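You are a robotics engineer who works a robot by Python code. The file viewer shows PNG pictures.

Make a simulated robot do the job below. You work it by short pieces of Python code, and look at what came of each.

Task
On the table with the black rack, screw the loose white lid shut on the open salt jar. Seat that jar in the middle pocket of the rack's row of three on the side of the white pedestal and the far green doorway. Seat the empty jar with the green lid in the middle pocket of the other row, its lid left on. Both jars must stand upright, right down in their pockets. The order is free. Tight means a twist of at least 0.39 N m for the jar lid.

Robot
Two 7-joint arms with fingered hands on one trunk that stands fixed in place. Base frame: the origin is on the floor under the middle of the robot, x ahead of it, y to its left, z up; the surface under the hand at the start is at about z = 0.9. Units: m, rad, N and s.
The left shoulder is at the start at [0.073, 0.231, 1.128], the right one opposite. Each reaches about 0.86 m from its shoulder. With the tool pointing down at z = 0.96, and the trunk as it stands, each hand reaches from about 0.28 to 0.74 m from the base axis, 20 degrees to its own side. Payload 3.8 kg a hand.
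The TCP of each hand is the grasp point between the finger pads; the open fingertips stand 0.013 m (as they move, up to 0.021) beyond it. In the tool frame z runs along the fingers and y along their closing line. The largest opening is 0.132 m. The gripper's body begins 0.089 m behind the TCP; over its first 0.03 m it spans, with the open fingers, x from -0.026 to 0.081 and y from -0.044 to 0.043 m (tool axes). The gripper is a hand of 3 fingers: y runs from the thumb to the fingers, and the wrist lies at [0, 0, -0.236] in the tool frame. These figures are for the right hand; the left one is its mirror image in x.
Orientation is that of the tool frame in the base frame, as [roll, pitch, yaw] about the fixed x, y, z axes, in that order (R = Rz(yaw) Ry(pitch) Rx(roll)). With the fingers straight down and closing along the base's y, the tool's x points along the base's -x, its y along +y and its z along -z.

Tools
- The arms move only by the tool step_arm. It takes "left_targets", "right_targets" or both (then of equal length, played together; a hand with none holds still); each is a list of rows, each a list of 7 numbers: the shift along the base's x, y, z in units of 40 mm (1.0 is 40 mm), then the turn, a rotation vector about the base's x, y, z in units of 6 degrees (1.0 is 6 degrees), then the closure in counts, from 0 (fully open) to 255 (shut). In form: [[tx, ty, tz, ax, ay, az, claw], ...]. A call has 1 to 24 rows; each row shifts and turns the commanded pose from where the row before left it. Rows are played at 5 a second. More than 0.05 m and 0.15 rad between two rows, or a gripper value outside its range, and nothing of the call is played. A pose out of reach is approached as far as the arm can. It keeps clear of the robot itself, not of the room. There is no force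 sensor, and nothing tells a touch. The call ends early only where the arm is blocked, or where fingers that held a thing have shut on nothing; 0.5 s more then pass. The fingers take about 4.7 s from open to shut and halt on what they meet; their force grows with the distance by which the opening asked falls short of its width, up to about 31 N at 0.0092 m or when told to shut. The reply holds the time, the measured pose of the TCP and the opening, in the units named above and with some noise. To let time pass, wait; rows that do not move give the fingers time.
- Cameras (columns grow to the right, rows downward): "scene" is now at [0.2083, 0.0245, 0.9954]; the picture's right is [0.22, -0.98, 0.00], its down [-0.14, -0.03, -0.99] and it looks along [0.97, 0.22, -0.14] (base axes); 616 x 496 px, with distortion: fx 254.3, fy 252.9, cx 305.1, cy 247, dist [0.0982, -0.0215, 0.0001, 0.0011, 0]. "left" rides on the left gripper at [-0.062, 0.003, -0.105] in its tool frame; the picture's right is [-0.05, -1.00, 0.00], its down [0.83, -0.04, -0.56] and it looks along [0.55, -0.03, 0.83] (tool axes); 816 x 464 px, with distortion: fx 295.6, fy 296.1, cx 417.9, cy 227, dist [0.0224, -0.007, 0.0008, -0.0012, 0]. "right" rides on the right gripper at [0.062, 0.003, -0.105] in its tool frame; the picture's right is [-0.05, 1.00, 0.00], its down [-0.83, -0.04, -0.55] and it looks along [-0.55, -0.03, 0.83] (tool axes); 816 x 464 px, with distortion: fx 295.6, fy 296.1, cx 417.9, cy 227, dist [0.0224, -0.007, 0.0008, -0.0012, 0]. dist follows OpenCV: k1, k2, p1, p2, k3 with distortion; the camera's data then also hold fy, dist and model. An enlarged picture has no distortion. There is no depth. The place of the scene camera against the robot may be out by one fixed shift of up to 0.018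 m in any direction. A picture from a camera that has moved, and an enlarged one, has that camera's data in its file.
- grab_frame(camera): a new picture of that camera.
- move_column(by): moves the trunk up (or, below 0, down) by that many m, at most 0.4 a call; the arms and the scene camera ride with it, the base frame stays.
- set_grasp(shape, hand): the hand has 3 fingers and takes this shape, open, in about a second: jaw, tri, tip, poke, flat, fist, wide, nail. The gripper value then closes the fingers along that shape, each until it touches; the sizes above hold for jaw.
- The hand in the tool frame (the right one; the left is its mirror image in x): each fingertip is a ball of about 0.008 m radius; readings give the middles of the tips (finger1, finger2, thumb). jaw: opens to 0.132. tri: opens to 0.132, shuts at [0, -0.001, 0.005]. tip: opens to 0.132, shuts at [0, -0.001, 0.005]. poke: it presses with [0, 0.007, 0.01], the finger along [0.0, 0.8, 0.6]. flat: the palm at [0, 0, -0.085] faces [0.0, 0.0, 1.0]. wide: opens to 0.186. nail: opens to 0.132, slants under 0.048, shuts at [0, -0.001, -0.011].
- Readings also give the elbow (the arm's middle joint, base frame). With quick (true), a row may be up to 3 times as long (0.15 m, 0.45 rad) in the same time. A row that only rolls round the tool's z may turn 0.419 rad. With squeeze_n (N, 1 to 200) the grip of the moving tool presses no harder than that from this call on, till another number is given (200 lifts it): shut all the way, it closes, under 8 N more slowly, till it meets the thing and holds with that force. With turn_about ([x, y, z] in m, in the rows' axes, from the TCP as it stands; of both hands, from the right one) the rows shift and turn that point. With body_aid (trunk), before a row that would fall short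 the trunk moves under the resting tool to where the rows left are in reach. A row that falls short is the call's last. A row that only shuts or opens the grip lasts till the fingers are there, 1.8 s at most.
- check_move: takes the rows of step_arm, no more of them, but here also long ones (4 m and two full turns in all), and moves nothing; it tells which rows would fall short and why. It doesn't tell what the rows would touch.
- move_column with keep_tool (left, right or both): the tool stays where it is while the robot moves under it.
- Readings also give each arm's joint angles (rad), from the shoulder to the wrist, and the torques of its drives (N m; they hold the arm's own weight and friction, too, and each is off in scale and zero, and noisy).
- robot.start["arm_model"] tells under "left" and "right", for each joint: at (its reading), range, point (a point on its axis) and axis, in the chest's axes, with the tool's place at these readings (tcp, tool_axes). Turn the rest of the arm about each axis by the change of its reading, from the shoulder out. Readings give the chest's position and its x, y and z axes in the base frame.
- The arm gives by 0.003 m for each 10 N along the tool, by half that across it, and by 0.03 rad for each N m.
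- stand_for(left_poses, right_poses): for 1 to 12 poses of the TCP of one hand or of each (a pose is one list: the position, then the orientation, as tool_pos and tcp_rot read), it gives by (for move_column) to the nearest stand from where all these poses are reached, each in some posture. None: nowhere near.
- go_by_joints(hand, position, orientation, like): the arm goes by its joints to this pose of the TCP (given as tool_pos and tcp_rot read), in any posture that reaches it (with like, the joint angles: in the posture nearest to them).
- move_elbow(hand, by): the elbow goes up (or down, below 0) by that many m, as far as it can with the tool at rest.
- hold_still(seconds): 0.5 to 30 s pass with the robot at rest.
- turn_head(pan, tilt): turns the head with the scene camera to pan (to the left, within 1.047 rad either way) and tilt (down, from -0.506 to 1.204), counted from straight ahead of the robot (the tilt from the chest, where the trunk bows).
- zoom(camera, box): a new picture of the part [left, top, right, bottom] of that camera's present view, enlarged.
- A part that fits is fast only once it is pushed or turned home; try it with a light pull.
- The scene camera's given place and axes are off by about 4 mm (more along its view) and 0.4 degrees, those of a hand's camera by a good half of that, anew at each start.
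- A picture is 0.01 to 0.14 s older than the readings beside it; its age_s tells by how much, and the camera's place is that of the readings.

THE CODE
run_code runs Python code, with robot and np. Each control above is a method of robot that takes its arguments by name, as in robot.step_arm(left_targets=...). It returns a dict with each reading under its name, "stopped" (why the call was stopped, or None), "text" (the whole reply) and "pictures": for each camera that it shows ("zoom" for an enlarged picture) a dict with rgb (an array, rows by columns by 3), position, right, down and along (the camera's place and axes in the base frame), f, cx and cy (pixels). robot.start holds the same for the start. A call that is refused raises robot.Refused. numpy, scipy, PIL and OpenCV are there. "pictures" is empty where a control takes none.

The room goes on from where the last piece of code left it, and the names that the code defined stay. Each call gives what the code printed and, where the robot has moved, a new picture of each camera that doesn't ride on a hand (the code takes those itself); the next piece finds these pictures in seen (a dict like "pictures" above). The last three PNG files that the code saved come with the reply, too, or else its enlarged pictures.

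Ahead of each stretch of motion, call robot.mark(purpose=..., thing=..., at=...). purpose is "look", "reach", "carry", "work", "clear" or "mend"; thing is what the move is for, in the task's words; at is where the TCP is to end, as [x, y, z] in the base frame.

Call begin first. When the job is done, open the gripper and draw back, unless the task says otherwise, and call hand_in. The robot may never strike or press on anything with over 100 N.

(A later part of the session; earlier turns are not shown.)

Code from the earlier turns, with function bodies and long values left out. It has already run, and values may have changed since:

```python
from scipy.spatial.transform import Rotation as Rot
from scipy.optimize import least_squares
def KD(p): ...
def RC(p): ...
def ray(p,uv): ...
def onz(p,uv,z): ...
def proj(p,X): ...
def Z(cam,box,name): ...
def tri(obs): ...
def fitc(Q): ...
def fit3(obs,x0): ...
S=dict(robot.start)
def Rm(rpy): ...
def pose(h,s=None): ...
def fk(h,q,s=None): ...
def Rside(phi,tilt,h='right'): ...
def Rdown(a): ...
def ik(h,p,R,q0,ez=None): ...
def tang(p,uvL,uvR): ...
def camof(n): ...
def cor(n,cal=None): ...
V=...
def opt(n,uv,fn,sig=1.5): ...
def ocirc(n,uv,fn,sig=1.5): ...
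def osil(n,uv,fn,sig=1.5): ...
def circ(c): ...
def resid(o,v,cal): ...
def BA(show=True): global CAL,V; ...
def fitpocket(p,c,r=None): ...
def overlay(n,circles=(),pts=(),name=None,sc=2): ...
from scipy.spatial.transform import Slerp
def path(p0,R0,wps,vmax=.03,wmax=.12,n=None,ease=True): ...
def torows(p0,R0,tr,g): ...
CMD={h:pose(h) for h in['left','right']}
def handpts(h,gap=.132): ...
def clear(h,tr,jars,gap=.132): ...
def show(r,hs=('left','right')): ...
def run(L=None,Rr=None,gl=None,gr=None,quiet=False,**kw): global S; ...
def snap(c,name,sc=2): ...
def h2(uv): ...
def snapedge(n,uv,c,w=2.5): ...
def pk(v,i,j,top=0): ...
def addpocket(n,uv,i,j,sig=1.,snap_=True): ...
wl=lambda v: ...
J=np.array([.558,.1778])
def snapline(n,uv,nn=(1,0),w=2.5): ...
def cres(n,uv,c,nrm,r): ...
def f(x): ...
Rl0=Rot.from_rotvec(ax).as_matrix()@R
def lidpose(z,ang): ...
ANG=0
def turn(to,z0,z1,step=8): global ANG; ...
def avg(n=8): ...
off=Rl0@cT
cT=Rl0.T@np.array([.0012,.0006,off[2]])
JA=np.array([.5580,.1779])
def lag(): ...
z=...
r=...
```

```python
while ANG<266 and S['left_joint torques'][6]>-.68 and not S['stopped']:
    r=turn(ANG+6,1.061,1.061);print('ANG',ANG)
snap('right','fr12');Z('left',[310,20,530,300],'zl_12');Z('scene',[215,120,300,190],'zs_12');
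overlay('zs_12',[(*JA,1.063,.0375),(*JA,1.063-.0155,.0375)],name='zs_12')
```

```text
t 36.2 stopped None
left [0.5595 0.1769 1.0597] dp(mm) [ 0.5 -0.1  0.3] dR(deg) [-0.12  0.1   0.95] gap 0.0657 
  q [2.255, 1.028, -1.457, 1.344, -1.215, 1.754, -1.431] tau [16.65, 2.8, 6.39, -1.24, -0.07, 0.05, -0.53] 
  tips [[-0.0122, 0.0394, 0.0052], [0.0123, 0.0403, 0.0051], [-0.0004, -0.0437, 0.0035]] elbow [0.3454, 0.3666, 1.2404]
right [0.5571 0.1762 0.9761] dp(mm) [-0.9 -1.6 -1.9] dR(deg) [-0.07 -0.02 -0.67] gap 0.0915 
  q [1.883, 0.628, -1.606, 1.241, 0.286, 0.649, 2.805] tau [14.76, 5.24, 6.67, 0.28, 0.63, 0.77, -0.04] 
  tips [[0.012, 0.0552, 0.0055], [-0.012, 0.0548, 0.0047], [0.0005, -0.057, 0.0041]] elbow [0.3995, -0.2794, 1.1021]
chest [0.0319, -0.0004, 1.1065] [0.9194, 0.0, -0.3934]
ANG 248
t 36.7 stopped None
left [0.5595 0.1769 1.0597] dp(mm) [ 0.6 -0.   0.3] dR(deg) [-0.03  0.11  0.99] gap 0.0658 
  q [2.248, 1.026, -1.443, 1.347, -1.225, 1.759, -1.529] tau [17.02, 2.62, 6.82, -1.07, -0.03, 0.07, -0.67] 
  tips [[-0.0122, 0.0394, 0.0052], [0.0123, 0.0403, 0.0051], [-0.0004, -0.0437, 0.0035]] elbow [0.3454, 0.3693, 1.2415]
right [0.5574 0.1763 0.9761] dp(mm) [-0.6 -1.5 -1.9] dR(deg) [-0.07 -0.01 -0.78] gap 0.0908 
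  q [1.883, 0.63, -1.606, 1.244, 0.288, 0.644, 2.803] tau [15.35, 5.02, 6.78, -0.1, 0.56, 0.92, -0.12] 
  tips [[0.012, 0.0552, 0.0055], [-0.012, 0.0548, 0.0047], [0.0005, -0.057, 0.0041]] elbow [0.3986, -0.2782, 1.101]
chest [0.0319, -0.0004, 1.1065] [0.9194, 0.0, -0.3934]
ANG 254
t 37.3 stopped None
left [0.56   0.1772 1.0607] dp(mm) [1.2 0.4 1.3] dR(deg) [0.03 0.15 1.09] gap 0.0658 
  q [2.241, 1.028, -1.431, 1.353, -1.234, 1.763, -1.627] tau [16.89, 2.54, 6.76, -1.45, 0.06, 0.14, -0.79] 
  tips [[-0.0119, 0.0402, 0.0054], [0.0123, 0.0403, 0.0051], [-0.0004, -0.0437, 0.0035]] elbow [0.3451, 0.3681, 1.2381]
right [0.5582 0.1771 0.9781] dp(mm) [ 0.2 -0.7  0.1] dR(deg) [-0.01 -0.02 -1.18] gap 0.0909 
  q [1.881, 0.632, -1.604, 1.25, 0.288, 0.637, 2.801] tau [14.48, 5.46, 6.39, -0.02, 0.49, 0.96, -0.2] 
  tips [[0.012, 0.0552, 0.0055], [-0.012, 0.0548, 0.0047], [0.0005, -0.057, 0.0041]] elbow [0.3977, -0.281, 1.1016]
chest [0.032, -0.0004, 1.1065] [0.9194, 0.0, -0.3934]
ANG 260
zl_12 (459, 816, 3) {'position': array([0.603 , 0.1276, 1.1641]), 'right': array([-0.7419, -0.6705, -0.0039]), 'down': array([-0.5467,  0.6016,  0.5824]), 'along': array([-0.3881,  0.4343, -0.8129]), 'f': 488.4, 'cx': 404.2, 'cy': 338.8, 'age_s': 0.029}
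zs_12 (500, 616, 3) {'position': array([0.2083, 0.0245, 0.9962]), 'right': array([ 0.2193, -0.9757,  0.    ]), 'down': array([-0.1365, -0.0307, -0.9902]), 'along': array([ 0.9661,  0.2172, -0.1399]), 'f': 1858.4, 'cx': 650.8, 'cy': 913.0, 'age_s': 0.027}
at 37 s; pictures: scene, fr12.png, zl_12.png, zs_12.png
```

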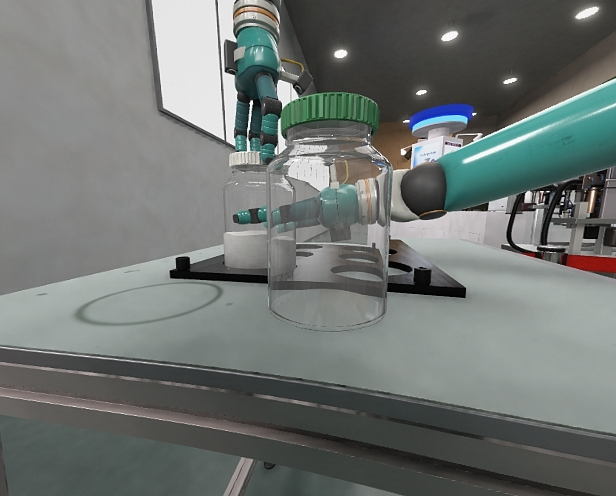

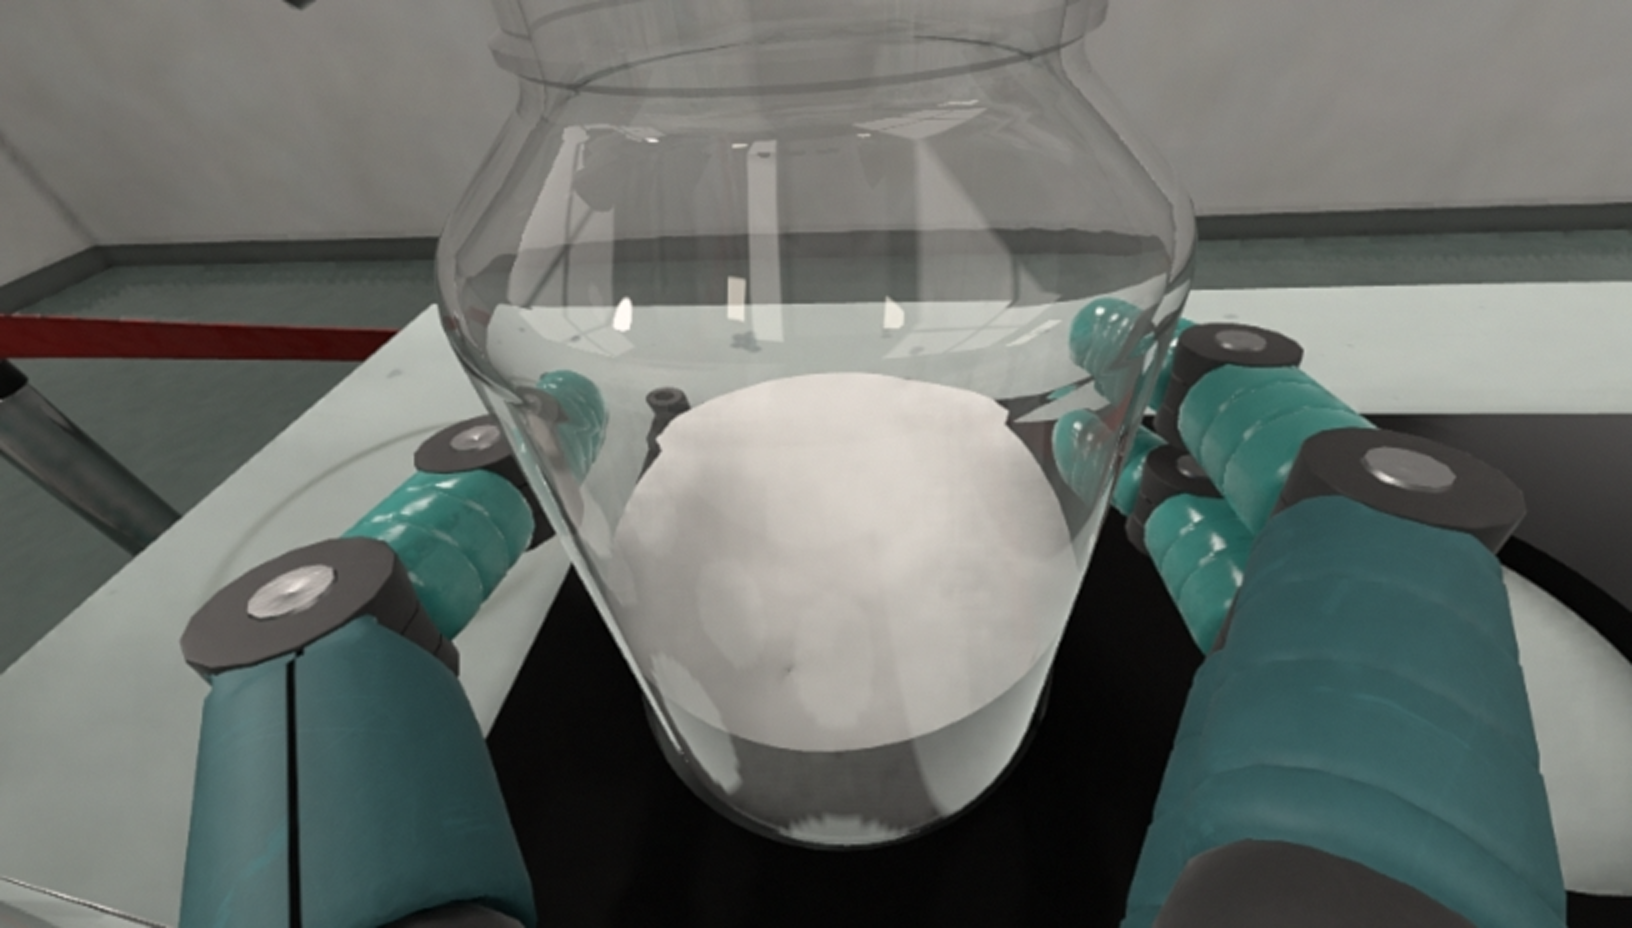

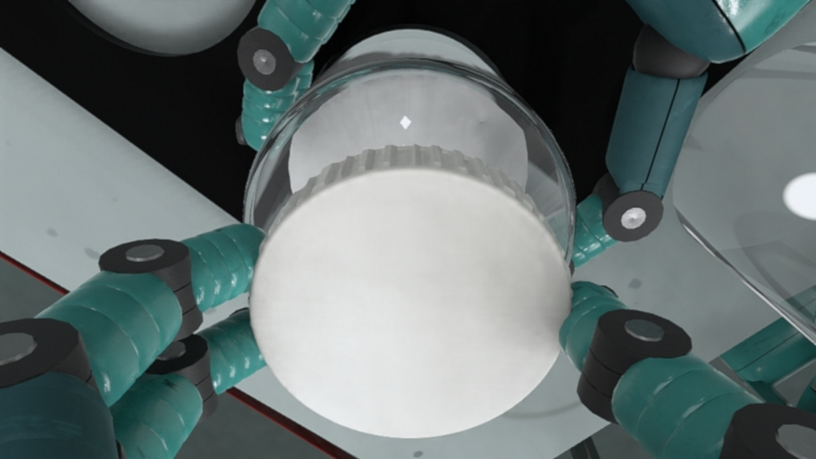

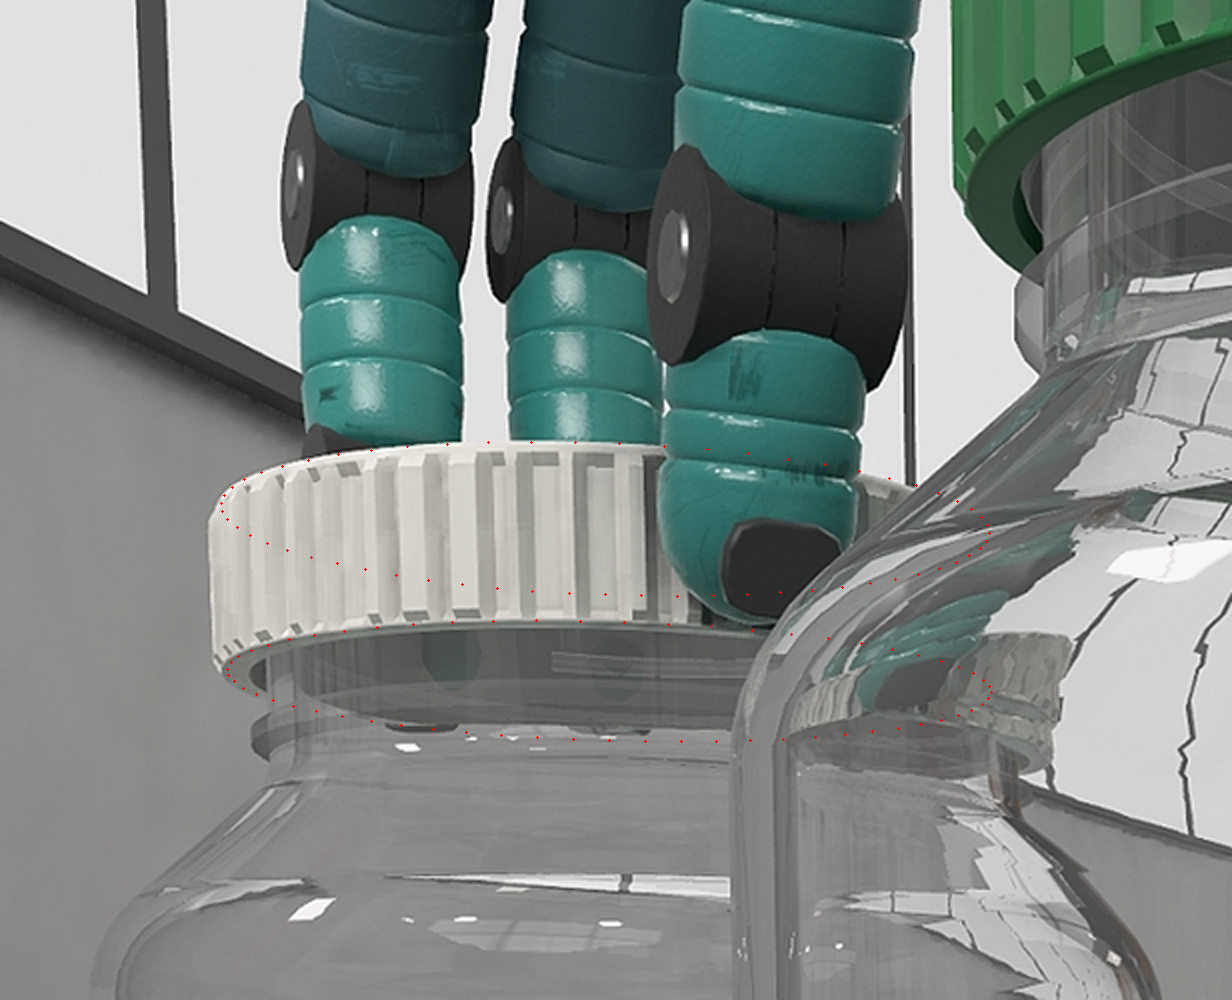

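```python
G=np.array([V['gx'],V['gy']]);PR=np.array(pk(V,1,0)[:2]);PL=np.array(pk(V,1,1)[:2]);print(G,PR,PL)
p,R=CMD['left'];Rg=Rside(-88,8,'left')
sl=Slerp([0,1],Rot.from_matrix([R,Rg]))
robot.mark(purpose='clear',thing='white lid',at=[.545,.195,1.125])
r=run([CMD['left']],gl=72)
trL=path(p,R,[((p[0],p[1]+.002,1.10),R),((.53,.22,1.125),sl(.15).as_matrix()),((.43,.245,1.07),sl(.7).as_matrix()),((.412,.17,.982),Rg)],n=24)
pr,Rr_=CMD['right']
tR=path(pr,Rr_,[((pr[0],pr[1],1.003),Rr_),((.63,.096,1.01),Rside(81,8)),((*PR,1.0),Rside(68,8))],n=17,vmax=.015)
trR=[CMD['right']]*7+tR
print(np.array([clear('left',[a],[G,b[0]])[0] for a,b in zip(trL,trR)]).T);print(clear('right',tR,[G],.1).T)
print(np.array([np.r_[a[0],b[0]] for a,b in zip(trL,trR)]))
print(robot.check_move(left_targets=torows(*CMD['left'],trL,0),right_targets=torows(*CMD['right'],trR,255))['text'])
```

```text
[0.416  0.0566] [0.7019 0.0138] [0.7022 0.1783]
t 38.6 stopped None
left [0.56   0.1771 1.0607] dp(mm) [1.2 0.3 1.3] dR(deg) [-0.05  0.16 -0.23] gap 0.0924 
  q [2.241, 1.028, -1.429, 1.354, -1.236, 1.763, -1.648] tau [16.77, 3.33, 6.16, -1.68, 0.03, 0.0, -0.08] 
  tips [[-0.0119, 0.0547, 0.0057], [0.012, 0.0563, 0.0061], [0.0002, -0.0554, 0.004]] elbow [0.3451, 0.3681, 1.2381]
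right [0.558  0.1768 0.9781] dp(mm) [ 0.  -1.   0.1] dR(deg) [-0.01 -0.01 -0.15] gap 0.0909 
  q [1.887, 0.625, -1.609, 1.23, 0.284, 0.665, 2.808] tau [15.31, 4.2, 6.3, -0.11, 0.6, 0.75, -0.08] 
  tips [[0.012, 0.0552, 0.0055], [-0.012, 0.0548, 0.0047], [0.0005, -0.057, 0.0041]] elbow [0.3983, -0.2787, 1.0988]
chest [0.0321, -0.0004, 1.1065] [0.9193, 0.0, -0.3935]
[[0.052  0.0525 0.0573 0.0649 0.0757 0.0834 0.0852 0.0868 0.0884 0.0903
  0.0924 0.0951 0.0974 0.0997 0.1024 0.1054 0.1083 0.1085 0.1042 0.0973
  0.088  0.0774 0.0702 0.0667]
 [0.0197 0.0199 0.0267 0.037  0.0463 0.0508 0.0497 0.0481 0.0459 0.0435
  0.043  0.0493 0.0648 0.0849 0.1067 0.1272 0.1447 0.1597 0.1711 0.18
  0.1872 0.1936 0.1978 0.2   ]
 [0.1413 0.1561 0.1731 0.1842 0.1908 0.1922 0.1891 0.185  0.18   0.1744
  0.1681 0.1613 0.1542 0.1468 0.1393 0.1318 0.1243 0.1155 0.1042 0.0908
  0.076  0.0604 0.0497 0.0444]]
[[0.0451 0.0451 0.0445 0.0452 0.049  0.0538 0.0616 0.0717 0.0822 0.0918
  0.1021 0.1128 0.124  0.1356 0.1474 0.1555 0.1596]
 [0.0472 0.0602 0.0665 0.0684 0.0699 0.071  0.0718 0.0722 0.0724 0.0723
  0.0717 0.0706 0.0691 0.0673 0.065  0.0633 0.0624]]
[[0.5588 0.1769 1.0674 0.558  0.1778 0.978 ]
 [0.5588 0.1773 1.0822 0.558  0.1778 0.978 ]
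 [0.5588 0.1787 1.0992 0.558  0.1778 0.978 ]
 [0.554  0.1882 1.1111 0.558  0.1778 0.978 ]
 [0.5424 0.2066 1.1207 0.558  0.1778 0.978 ]
 [0.5305 0.2197 1.125  0.558  0.1778 0.978 ]
 [0.5208 0.2241 1.1244 0.558  0.1778 0.978 ]
 [0.5105 0.228  1.1227 0.558  0.1778 0.9848]
 [0.4999 0.2316 1.1198 0.558  0.1778 0.9978]
 [0.4892 0.2347 1.1159 0.5587 0.1771 1.0041]
 [0.4786 0.2374 1.1112 0.5641 0.1709 1.006 ]
 [0.4683 0.2397 1.1056 0.5738 0.1599 1.0075]
 [0.4586 0.2416 1.0994 0.5864 0.1456 1.0086]
 [0.4497 0.2431 1.0927 0.6005 0.1296 1.0094]
 [0.4419 0.2441 1.0855 0.6145 0.1136 1.0098]
 [0.4352 0.2448 1.0779 0.6272 0.0992 1.01  ]
 [0.4301 0.245  1.0702 0.638  0.0869 1.0099]
 [0.4259 0.242  1.0607 0.6486 0.0748 1.0093]
 [0.4219 0.2336 1.0484 0.6593 0.0626 1.0082]
 [0.4184 0.2209 1.0338 0.67   0.0504 1.0067]
 [0.4155 0.2053 1.0175 0.6806 0.0382 1.0048]
 [0.4133 0.1879 1.     0.6912 0.026  1.0026]
 [0.4123 0.176  0.988  0.6983 0.0179 1.0009]
 [0.412  0.17   0.982  0.7019 0.0138 1.    ]]
left hand would fall short: row 20, 21, 22, 23, 24 (row 20: joint 7 at its end (1 is at the shoulder); short by 0.02 m and 0.087 rad; another posture of the arm reaches the last pose; with body_aid the robot looks for a place from which the rows are in reach)
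left fingertips at the last pose, as now bent (base frame): [[0.468, 0.165, 0.994], [0.468, 0.167, 0.97], [0.357, 0.164, 0.983]]
right fingertips at the last pose, as now bent (base frame): [[0.756, -0.001, 1.011], [0.754, -0.004, 0.987], [0.651, 0.038, 0.999]]
at 39 s; pictures: scene
```

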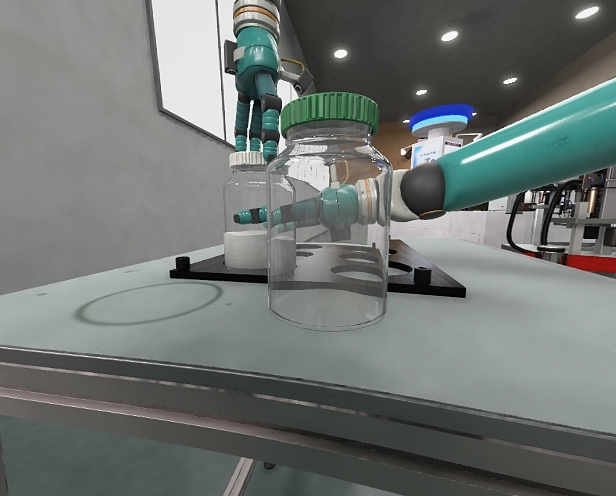

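```python
def mkL(phi,tilt):
    p,R=CMD['left'];Rg=Rside(phi,tilt,'left');sl=Slerp([0,1],Rot.from_matrix([R,Rg]))
    g=np.r_[G,.985];pre=g-.105*Rg[:,2]
    return [((p[0],p[1]+.002,1.10),R),((.53,.2,1.125),sl(.15).as_matrix()),(pre+[.03,.04,.07],sl(.75).as_matrix()),(pre,Rg)],g,Rg
for phi,tilt,ph2 in [(-88,20,-35),(-75,20,-30),(-65,20,-30),(-75,28,-30),(-65,28,-25),(-85,30,-30)]:
    w,g,Rg=mkL(phi,tilt)
    w2=[(np.array(a,float),b) for a,b in w]+[(g,Rg),(g+[0,0,.04],Rg),(np.r_[PL,1.02],Rside(ph2,tilt,'left')),(np.r_[PL,.985],Rside(ph2,tilt,'left'))]
    print(phi,tilt,robot.check_move(left_targets=torows(*CMD['left'],w2,0))['text'].split('\n')[0])
    q=np.array(S['left_joint angles'])
    for i,(a,b) in enumerate(w2):
        q,e,el=ik('left',a,b,q)
        if i in(3,4,7): print('   ',q.round(2),el.round(2))
```

```text
-88 20 every row is in reach
    [ 0.94  1.71 -0.58  2.09 -0.27  0.83 -3.  ] [0.16 0.55 1.14]
    [ 1.23  1.44 -0.89  2.18 -0.64  0.55 -2.69] [0.23 0.52 1.09]
    [ 1.2   1.15 -0.64  1.7  -2.    0.51 -1.36] [0.28 0.48 1.03]
-75 20 left hand would fall short: row 4, 5, 6, 7 (row 4: joint 7 at its end (1 is at the shoulder); short by 0.007 m and 0.035 rad; another posture of the arm reaches the last pose; with body_aid the robot looks for a place from which the rows are in reach)
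    [ 2.78  2.02 -2.57  2.36 -0.31  0.51 -3.  ] [0.1  0.55 1.18]
    [ 1.71  1.6  -1.5   2.38 -0.25  0.12 -3.  ] [0.22 0.52 1.16]
    [ 2.01  1.34 -1.83  1.77 -0.06 -0.26 -2.8 ] [0.3  0.46 1.18]
-65 20 left hand would fall short: row 4, 5 (row 4: joint 4, 7 at its end (1 is at the shoulder); short by 0.025 m and 0.087 rad; another posture of the arm reaches the last pose; with body_aid the robot looks for a place from which the rows are in reach)
    [ 2.8   2.18 -2.57  2.51 -0.79  0.36 -2.51] [0.07 0.55 1.14]
    [ 2.32  1.54 -2.24  2.5  -0.93 -0.27 -2.26] [0.24 0.5  1.23]
    [ 2.31  1.24 -2.27  1.76 -0.61 -0.34 -2.07] [0.31 0.43 1.23]
-75 28 every row is in reach
    [ 2.01  1.95 -1.63  2.39 -0.45  0.53 -2.69] [0.12 0.54 1.2 ]
    [ 2.19  1.57 -1.95  2.38 -0.59  0.13 -2.56] [0.23 0.5  1.21]
    [ 2.41  1.2  -2.34  1.72 -0.31 -0.17 -2.28] [0.31 0.42 1.26]
-65 28 left hand would fall short: row 4 (row 4: joint 4 at its end (1 is at the shoulder); short by 0.02 m and 0.07 rad; another posture of the arm reaches the last pose; with body_aid the robot looks for a place from which the rows are in reach)
    [ 0.84  2.16 -0.49  2.51  0.06  0.27 -3.  ] [0.09 0.52 1.26]
    [-0.64  2.29  0.91  2.38 -0.24 -0.09 -2.73] [0.21 0.48 1.24]
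    [-0.86  2.57  1.02  1.62  0.4  -0.22 -3.  ] [0.28 0.42 1.22]
-85 30 every row is in reach
    [ 1.84  1.82 -1.42  2.2  -0.39  0.75 -2.79] [0.16 0.54 1.2 ]
    [ 1.9   1.54 -1.57  2.25 -0.61  0.42 -2.61] [0.24 0.5  1.18]
    [ 1.72  1.31 -1.31  1.72 -2.03  0.47 -0.94] [0.3  0.47 1.14]
at 39 s; pictures: scene
```

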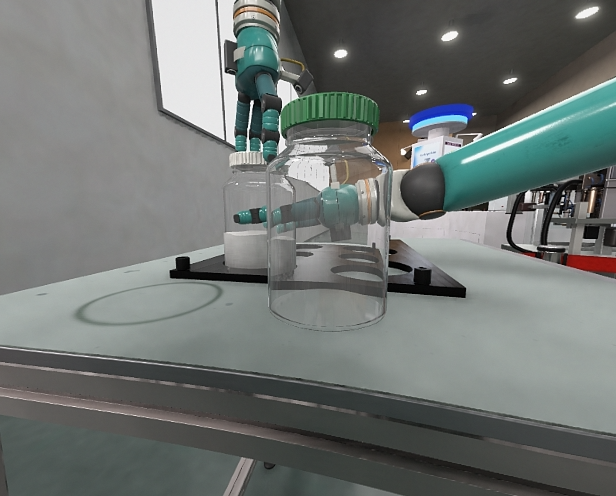

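```python
w,gG,Rg=mkL(-90,22)
trL=path(*CMD['left'],w,n=24)
cl=np.array([clear('left',[a],[G,b[0]])[0] for a,b in zip(trL,trR)]);print(cl.T)
# hand to hand distance
print(np.array([np.min(np.linalg.norm((handpts('left',.1 if i<4 else .132)@a[1].T+a[0])[:,None]-(handpts('right',.1)@b[1].T+b[0])[None],axis=2)) for i,(a,b) in enumerate(zip(trL,trR))]))
gl=np.r_[[72]*3,np.linspace(72,0,10),[0]*11]
t=robot.check_move(left_targets=torows(*CMD['left'],trL,gl),right_targets=torows(*CMD['right'],trR,255))['text'];print(t)
if t.startswith('every') and cl.min()>.015:
    robot.mark(purpose='carry',thing='salt jar to the middle pocket on the pedestal side',at=[float(PR[0]),float(PR[1]),1.0])
    r=run(trL,trR,gl=gl,gr=255)
    snap('left','fl13');snap('right','fr13');Z('scene',[310,160,440,290],'zs_13')
```

```text
[[0.052  0.0523 0.0559 0.0611 0.0668 0.0712 0.071  0.0709 0.071  0.0713
  0.0717 0.0716 0.071  0.0705 0.0701 0.0699 0.0699 0.0702 0.0682 0.0621
  0.0554 0.0519 0.0506 0.0502]
 [0.0197 0.0196 0.0246 0.0346 0.0417 0.0464 0.0446 0.0404 0.0362 0.0323
  0.0317 0.0377 0.0442 0.0509 0.0642 0.0802 0.0959 0.1125 0.1282 0.1417
  0.155  0.1691 0.1788 0.1838]
 [0.1403 0.1534 0.1697 0.1821 0.1901 0.1937 0.1916 0.1889 0.1859 0.1827
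  0.1792 0.1756 0.1718 0.1678 0.1637 0.1594 0.1551 0.1507 0.1438 0.1323
  0.1178 0.1016 0.0906 0.0852]]
[0.019  0.0195 0.0249 0.0376 0.0548 0.0713 0.079  0.0824 0.0839 0.0891
 0.0908 0.0859 0.0865 0.0876 0.0925 0.1005 0.1087 0.119  0.1293 0.1374
 0.1456 0.1555 0.1634 0.1678]
every row is in reach
left fingertips at the last pose, as now bent (base frame): [[0.472, 0.145, 1.035], [0.472, 0.153, 1.012], [0.361, 0.15, 1.024]]
right fingertips at the last pose, as now bent (base frame): [[0.756, -0.001, 1.011], [0.754, -0.004, 0.987], [0.651, 0.038, 0.999]]
t 44.7 stopped None
left [0.4166 0.1533 1.0259] dp(mm) [ 0.6 -0.6  1.6] dR(deg) [-0.07  0.08 -0.06] gap 0.1309 
  q [1.218, 1.726, -0.855, 2.068, -0.26, 0.86, -3.012] tau [8.47, 9.29, 6.43, -0.75, 0.66, -0.13, -0.1] 
  tips [[-0.0121, 0.0735, 0.0055], [0.0117, 0.0745, 0.0049], [0.0, -0.0755, 0.0043]] elbow [0.173, 0.5395, 1.156]
right [0.7024 0.0132 0.9985] dp(mm) [ 0.5 -0.6 -1.5] dR(deg) [-0.21  0.27 -0.14] gap 0.0909 
  q [1.848, 0.902, -1.595, 1.218, 0.398, 0.504, 2.793] tau [19.88, 7.37, 10.36, -0.92, 1.55, 1.25, -0.03] 
  tips [[0.012, 0.0552, 0.0055], [-0.012, 0.0548, 0.0047], [0.0005, -0.057, 0.0041]] elbow [0.3759, -0.3648, 1.1156]
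chest [0.0323, -0.0005, 1.1061] [0.9189, 0.0, -0.3946]
zs_13 (500, 616, 3) {'position': array([0.209 , 0.0245, 0.9957]), 'right': array([ 0.2193, -0.9756, -0.0001]), 'down': array([-0.1373, -0.0307, -0.9901]), 'along': array([ 0.9659,  0.2172, -0.1407]), 'f': 981.8, 'cx': 45.0, 'cy': 333.9, 'age_s': 0.041}
at 45 s; pictures: scene, fl13.png, fr13.png, zs_13.png
```

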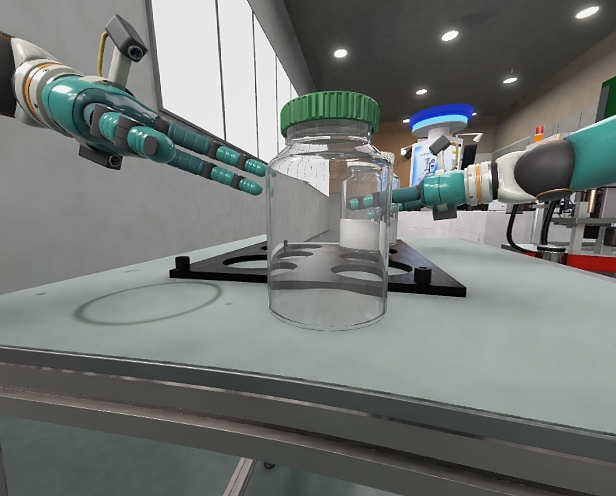

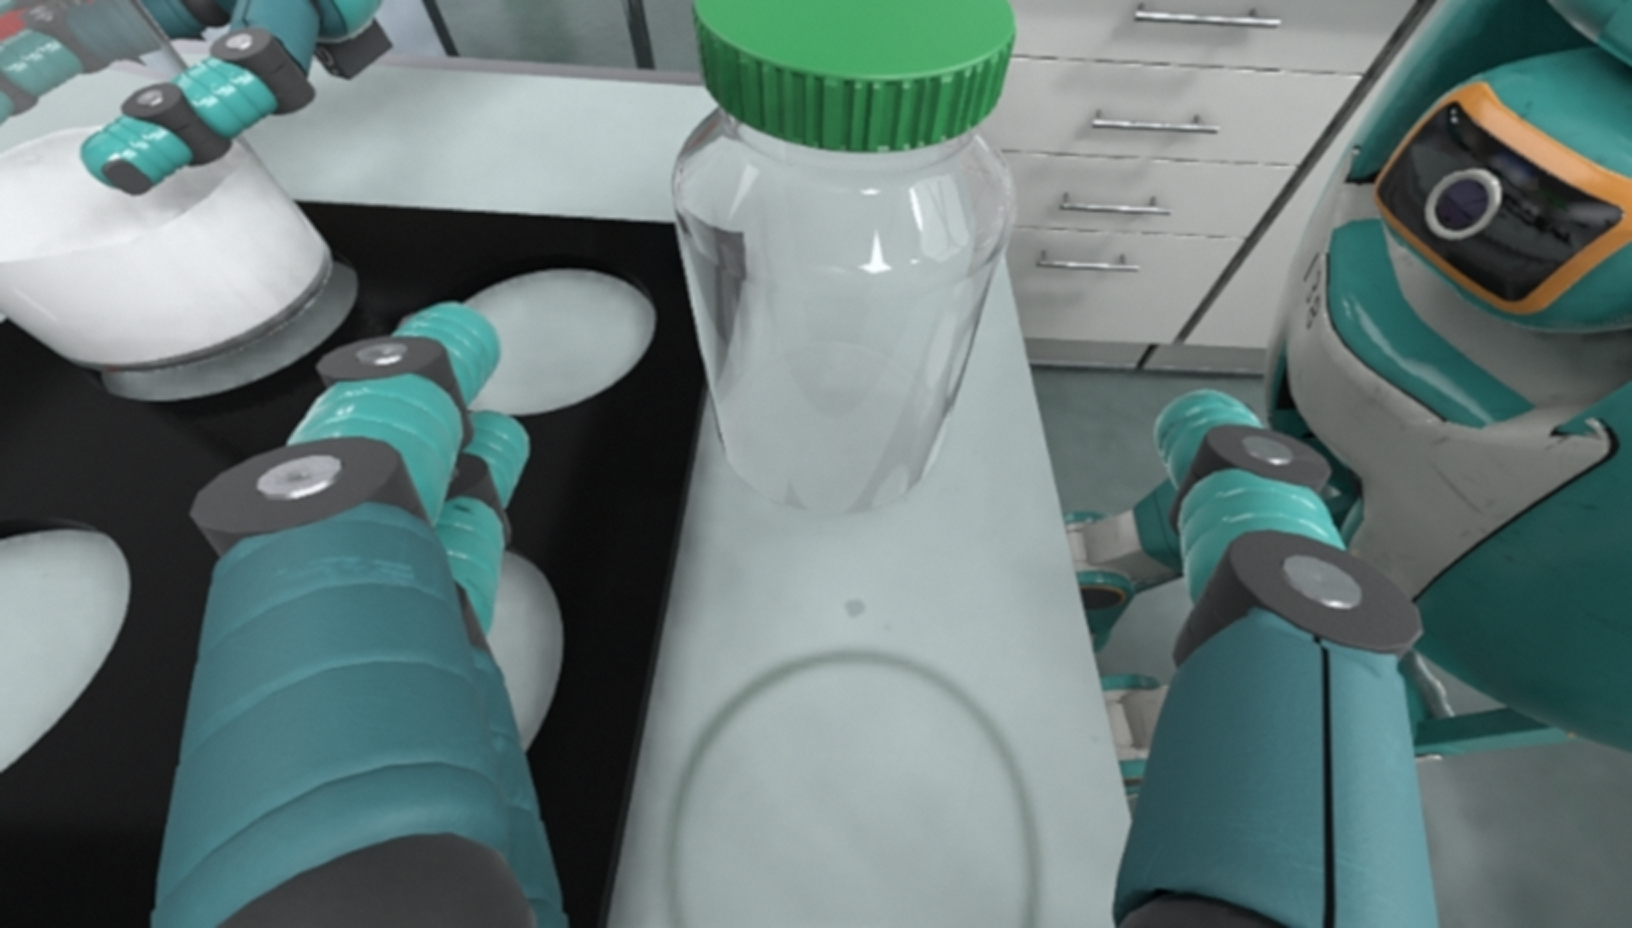

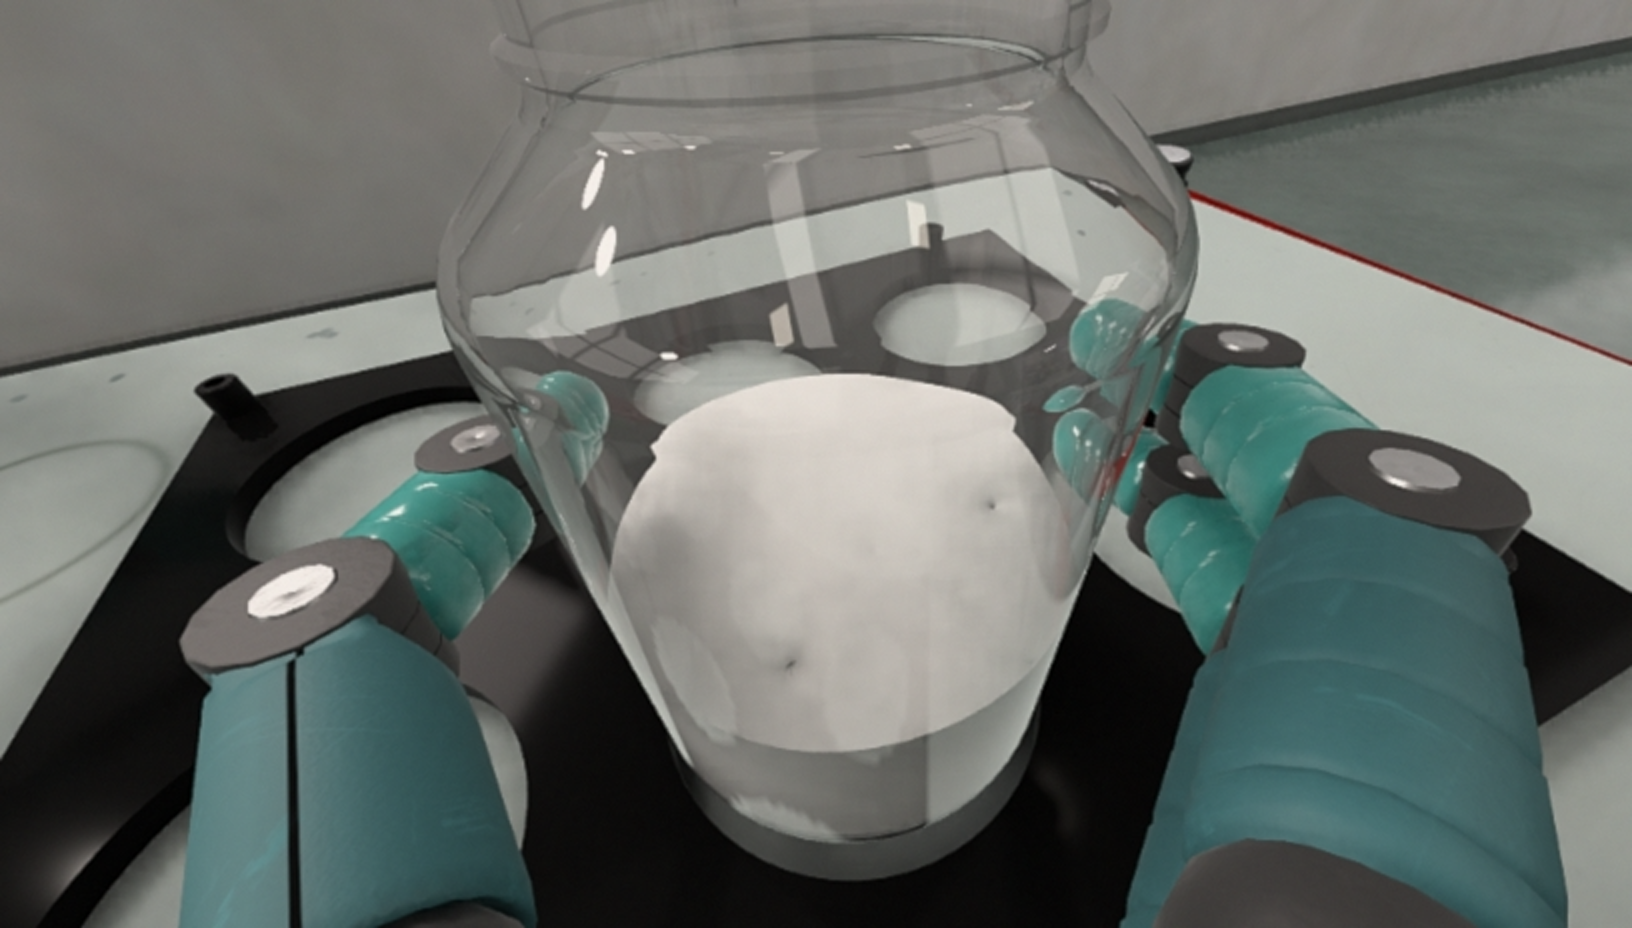

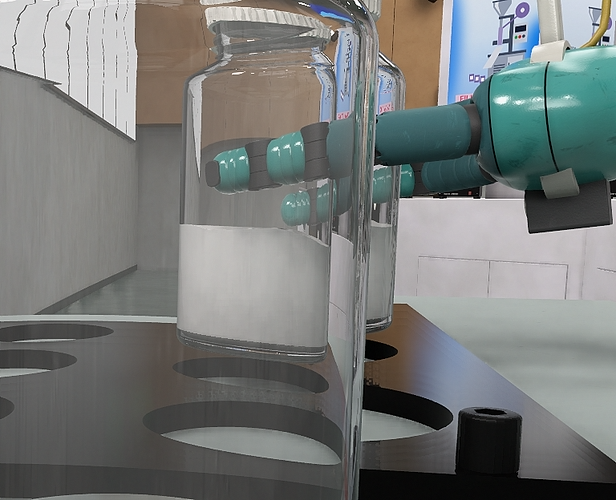

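```python
def axisfit(obs,c0,z0,r=.0514):
    def f(x):
        a=np.array([x[2],x[3],1.]);c=np.array([x[0],x[1],z0]);e=[]
        for n,uv,w in obs:
            p=cor(n);d=ray(p,uv);m=np.cross(d,a);m/=np.linalg.norm(m,axis=1,keepdims=True)
            e.append((np.abs(m@(c-p['position']))-r)*1000*w)
        return np.r_[np.concatenate(e),x[2:]*10]
    s=least_squares(f,np.r_[c0,0,0],x_scale=.001);return s.x[:2],np.degrees(s.x[2:]),s.fun.round(1)
pts=h2([(455,350),(490,412),(580,575),(600,610),(635,675),(660,720),(1187,300),(1095,548),(1085,575),(1060,640),(1043,690)])
print('ref',axisfit([('fr9',snapline('fr9',pts),1)],J,.905))
eR=snapline('fr13',pts)
eL=snapline('fl13',h2([(20,328),(50,349),(310,222),(322,238),(160,35),(180,60)]),nn=(.7,-.7))
print('R',axisfit([('fr13',eR,1)],PR,.925))
print('L',axisfit([('fl13',eL,1)],PR,.925))
print('both',axisfit([('fr13',eR,1),('fl13',eL,.5)],PR,.925))
a=snapedge('fr13',h2([(705,815),(740,850),(790,873),(850,881),(910,872),(965,845),(1010,797)]),pk(V,1,0,1))
b=snapedge('fl13',h2([(110,392),(160,401),(220,392),(280,366),(330,332),(355,295)]),pk(V,1,0,1))
print(fitpocket(cor('fr13'),a,V['pr']),fitpocket(cor('fl13'),b,V['pr']))
overlay('fl13',[pk(V,i,j,1) for i in(0,1) for j in(0,1)]+[(*G,V['gz'],V['gr']),(*G,.905,.051)],name='fl13')
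```

```text
ref (array([0.5579, 0.1765]), array([0.152 , 0.1658]), array([-0. , -0. ,  0. , -0. , -0. , -0. ,  0. , -0.1,  0.1,  0.1, -0. ,
        0. ,  0. ]))
R (array([0.7016, 0.0149]), array([ 0.2816, -0.3553]), array([ 0.1, -0. , -0.1,  0. ,  0. ,  0. ,  0. , -0.1,  0.1,  0. , -0. ,
        0. , -0.1]))
L (array([0.7018, 0.015 ]), array([-0.0838, -0.0381]), array([ 0. , -0. ,  0.1, -0. ,  0.3, -0.3, -0. , -0. ]))
both (array([0.7016, 0.015 ]), array([ 0.2571, -0.4007]), array([ 0.1, -0. , -0.1,  0. ,  0.1,  0.1, -0. , -0.1,  0.1,  0.1, -0. ,
        0. ,  0. , -0. , -0.1,  0.1, -0.2,  0. , -0.1]))
(array([0.7018, 0.0152, 0.055 ]), np.float64(5.463545227471962e-05)) (array([0.7037, 0.0129, 0.055 ]), np.float64(0.00014263141020428427))
at 45 s; pictures: fl13.png
```

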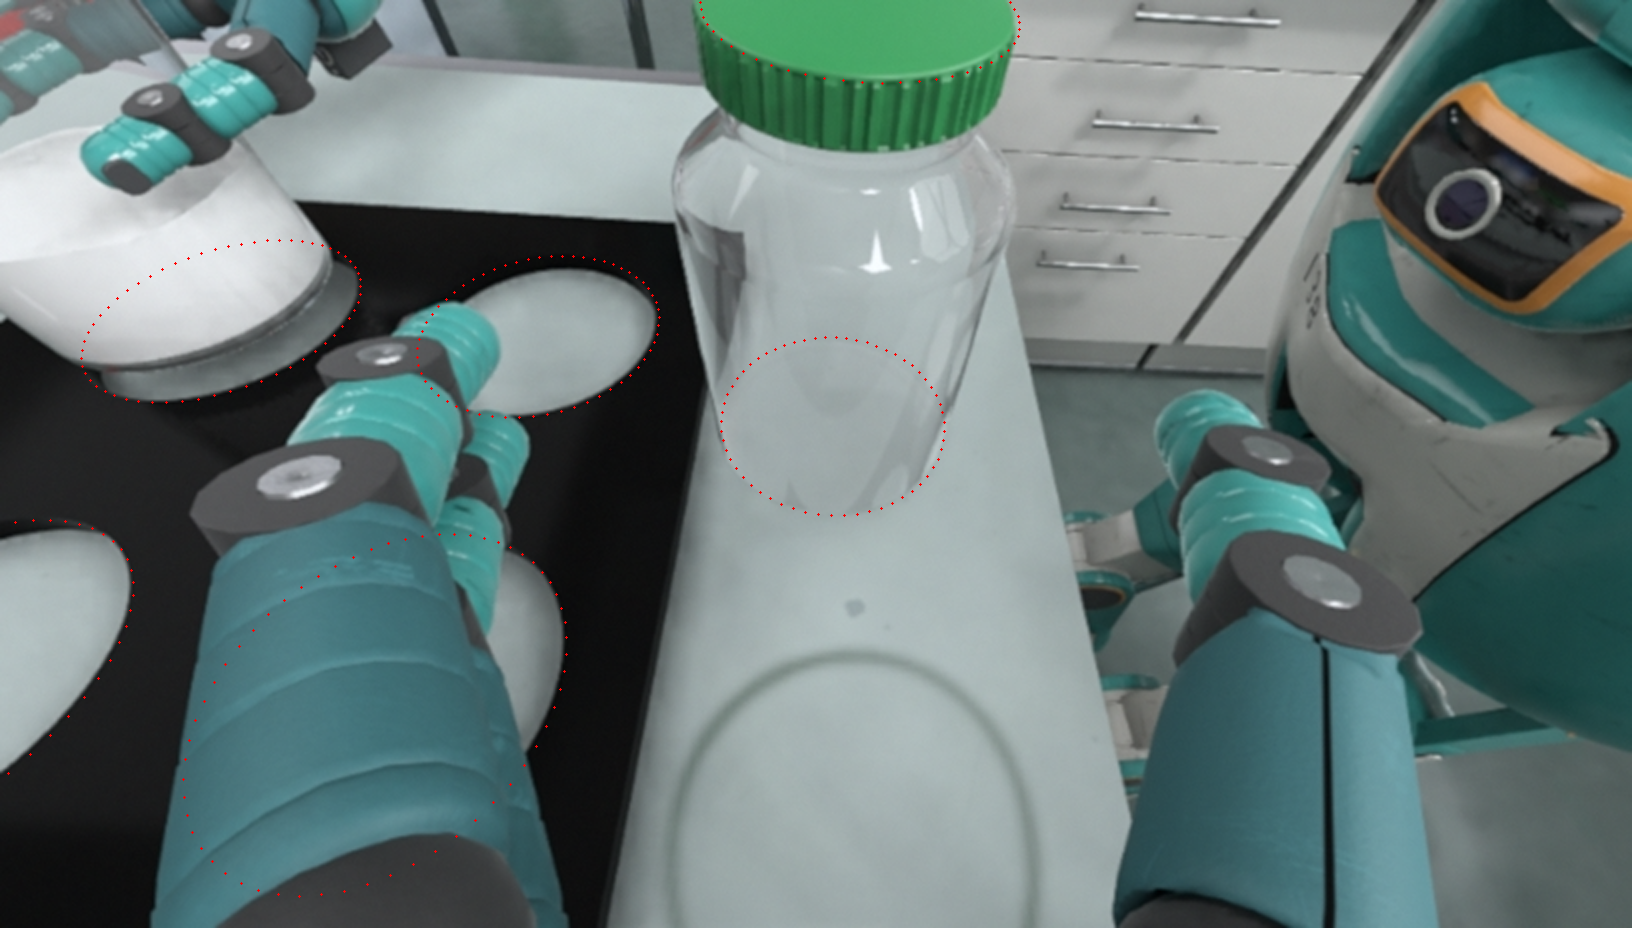

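```python
pr,Rr_=CMD['right'];tp=np.array([pr[0]+.0003,pr[1]-.0005,.9765])
robot.mark(purpose='carry',thing='salt jar down into its pocket',at=tp.tolist())
tR=[(pr+(tp-pr)*u,Rr_) for u in(.1,.25,.4,.53,.66,.79,.91,1)]
tL=path(*CMD['left'],[(gG,Rg)],n=8)
r=run(tL,tR)
snap('left','fl14');snap('right','fr14');Z('scene',[310,160,440,290],'zs_14')
print('R',axisfit([('fr14',snapline('fr14',pts),1)],PR,.905))
```

```text
t 47.2 stopped None
left [0.417  0.0567 0.9854] dp(mm) [1.  0.1 0.4] dR(deg) [-0.07  0.08 -0.18] gap 0.1309 
  q [1.328, 1.454, -0.949, 2.161, -0.623, 0.599, -2.693] tau [11.08, 6.93, 6.92, -0.15, 0.54, -0.27, -0.11] 
  tips [[-0.0121, 0.0735, 0.0055], [0.0117, 0.0745, 0.0049], [0.0, -0.0755, 0.0043]] elbow [0.2374, 0.5164, 1.0994]
right [0.7027 0.0125 0.9787] dp(mm) [ 0.5 -0.8  2.2] dR(deg) [-0.09  0.1   0.15] gap 0.0909 
  q [1.812, 0.885, -1.576, 1.197, 0.398, 0.515, 2.756] tau [16.13, 6.47, 7.31, -0.73, 0.85, 0.85, 0.13] 
  tips [[0.012, 0.0552, 0.0055], [-0.012, 0.0548, 0.0047], [0.0005, -0.057, 0.0041]] elbow [0.3755, -0.3615, 1.0988]
chest [0.0339, -0.0006, 1.1033] [0.917, 0.0, -0.3989]
zs_14 (500, 616, 3) {'position': array([0.2082, 0.0245, 0.9931]), 'right': array([ 0.2193, -0.9756,  0.    ]), 'down': array([-0.1368, -0.0307, -0.9901]), 'along': array([ 0.966 ,  0.2172, -0.1402]), 'f': 981.8, 'cx': 45.0, 'cy': 333.9, 'age_s': 0.034}
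R (array([0.7027, 0.0135]), array([0.1463, 0.3147]), array([-0. ,  0.1, -0.1,  0. ,  0.1, -0. , -0.2,  0.1,  0.2,  0. , -0.2,
        0. ,  0.1]))
at 47 s; pictures: scene, fl14.png, fr14.png, zs_14.png
```

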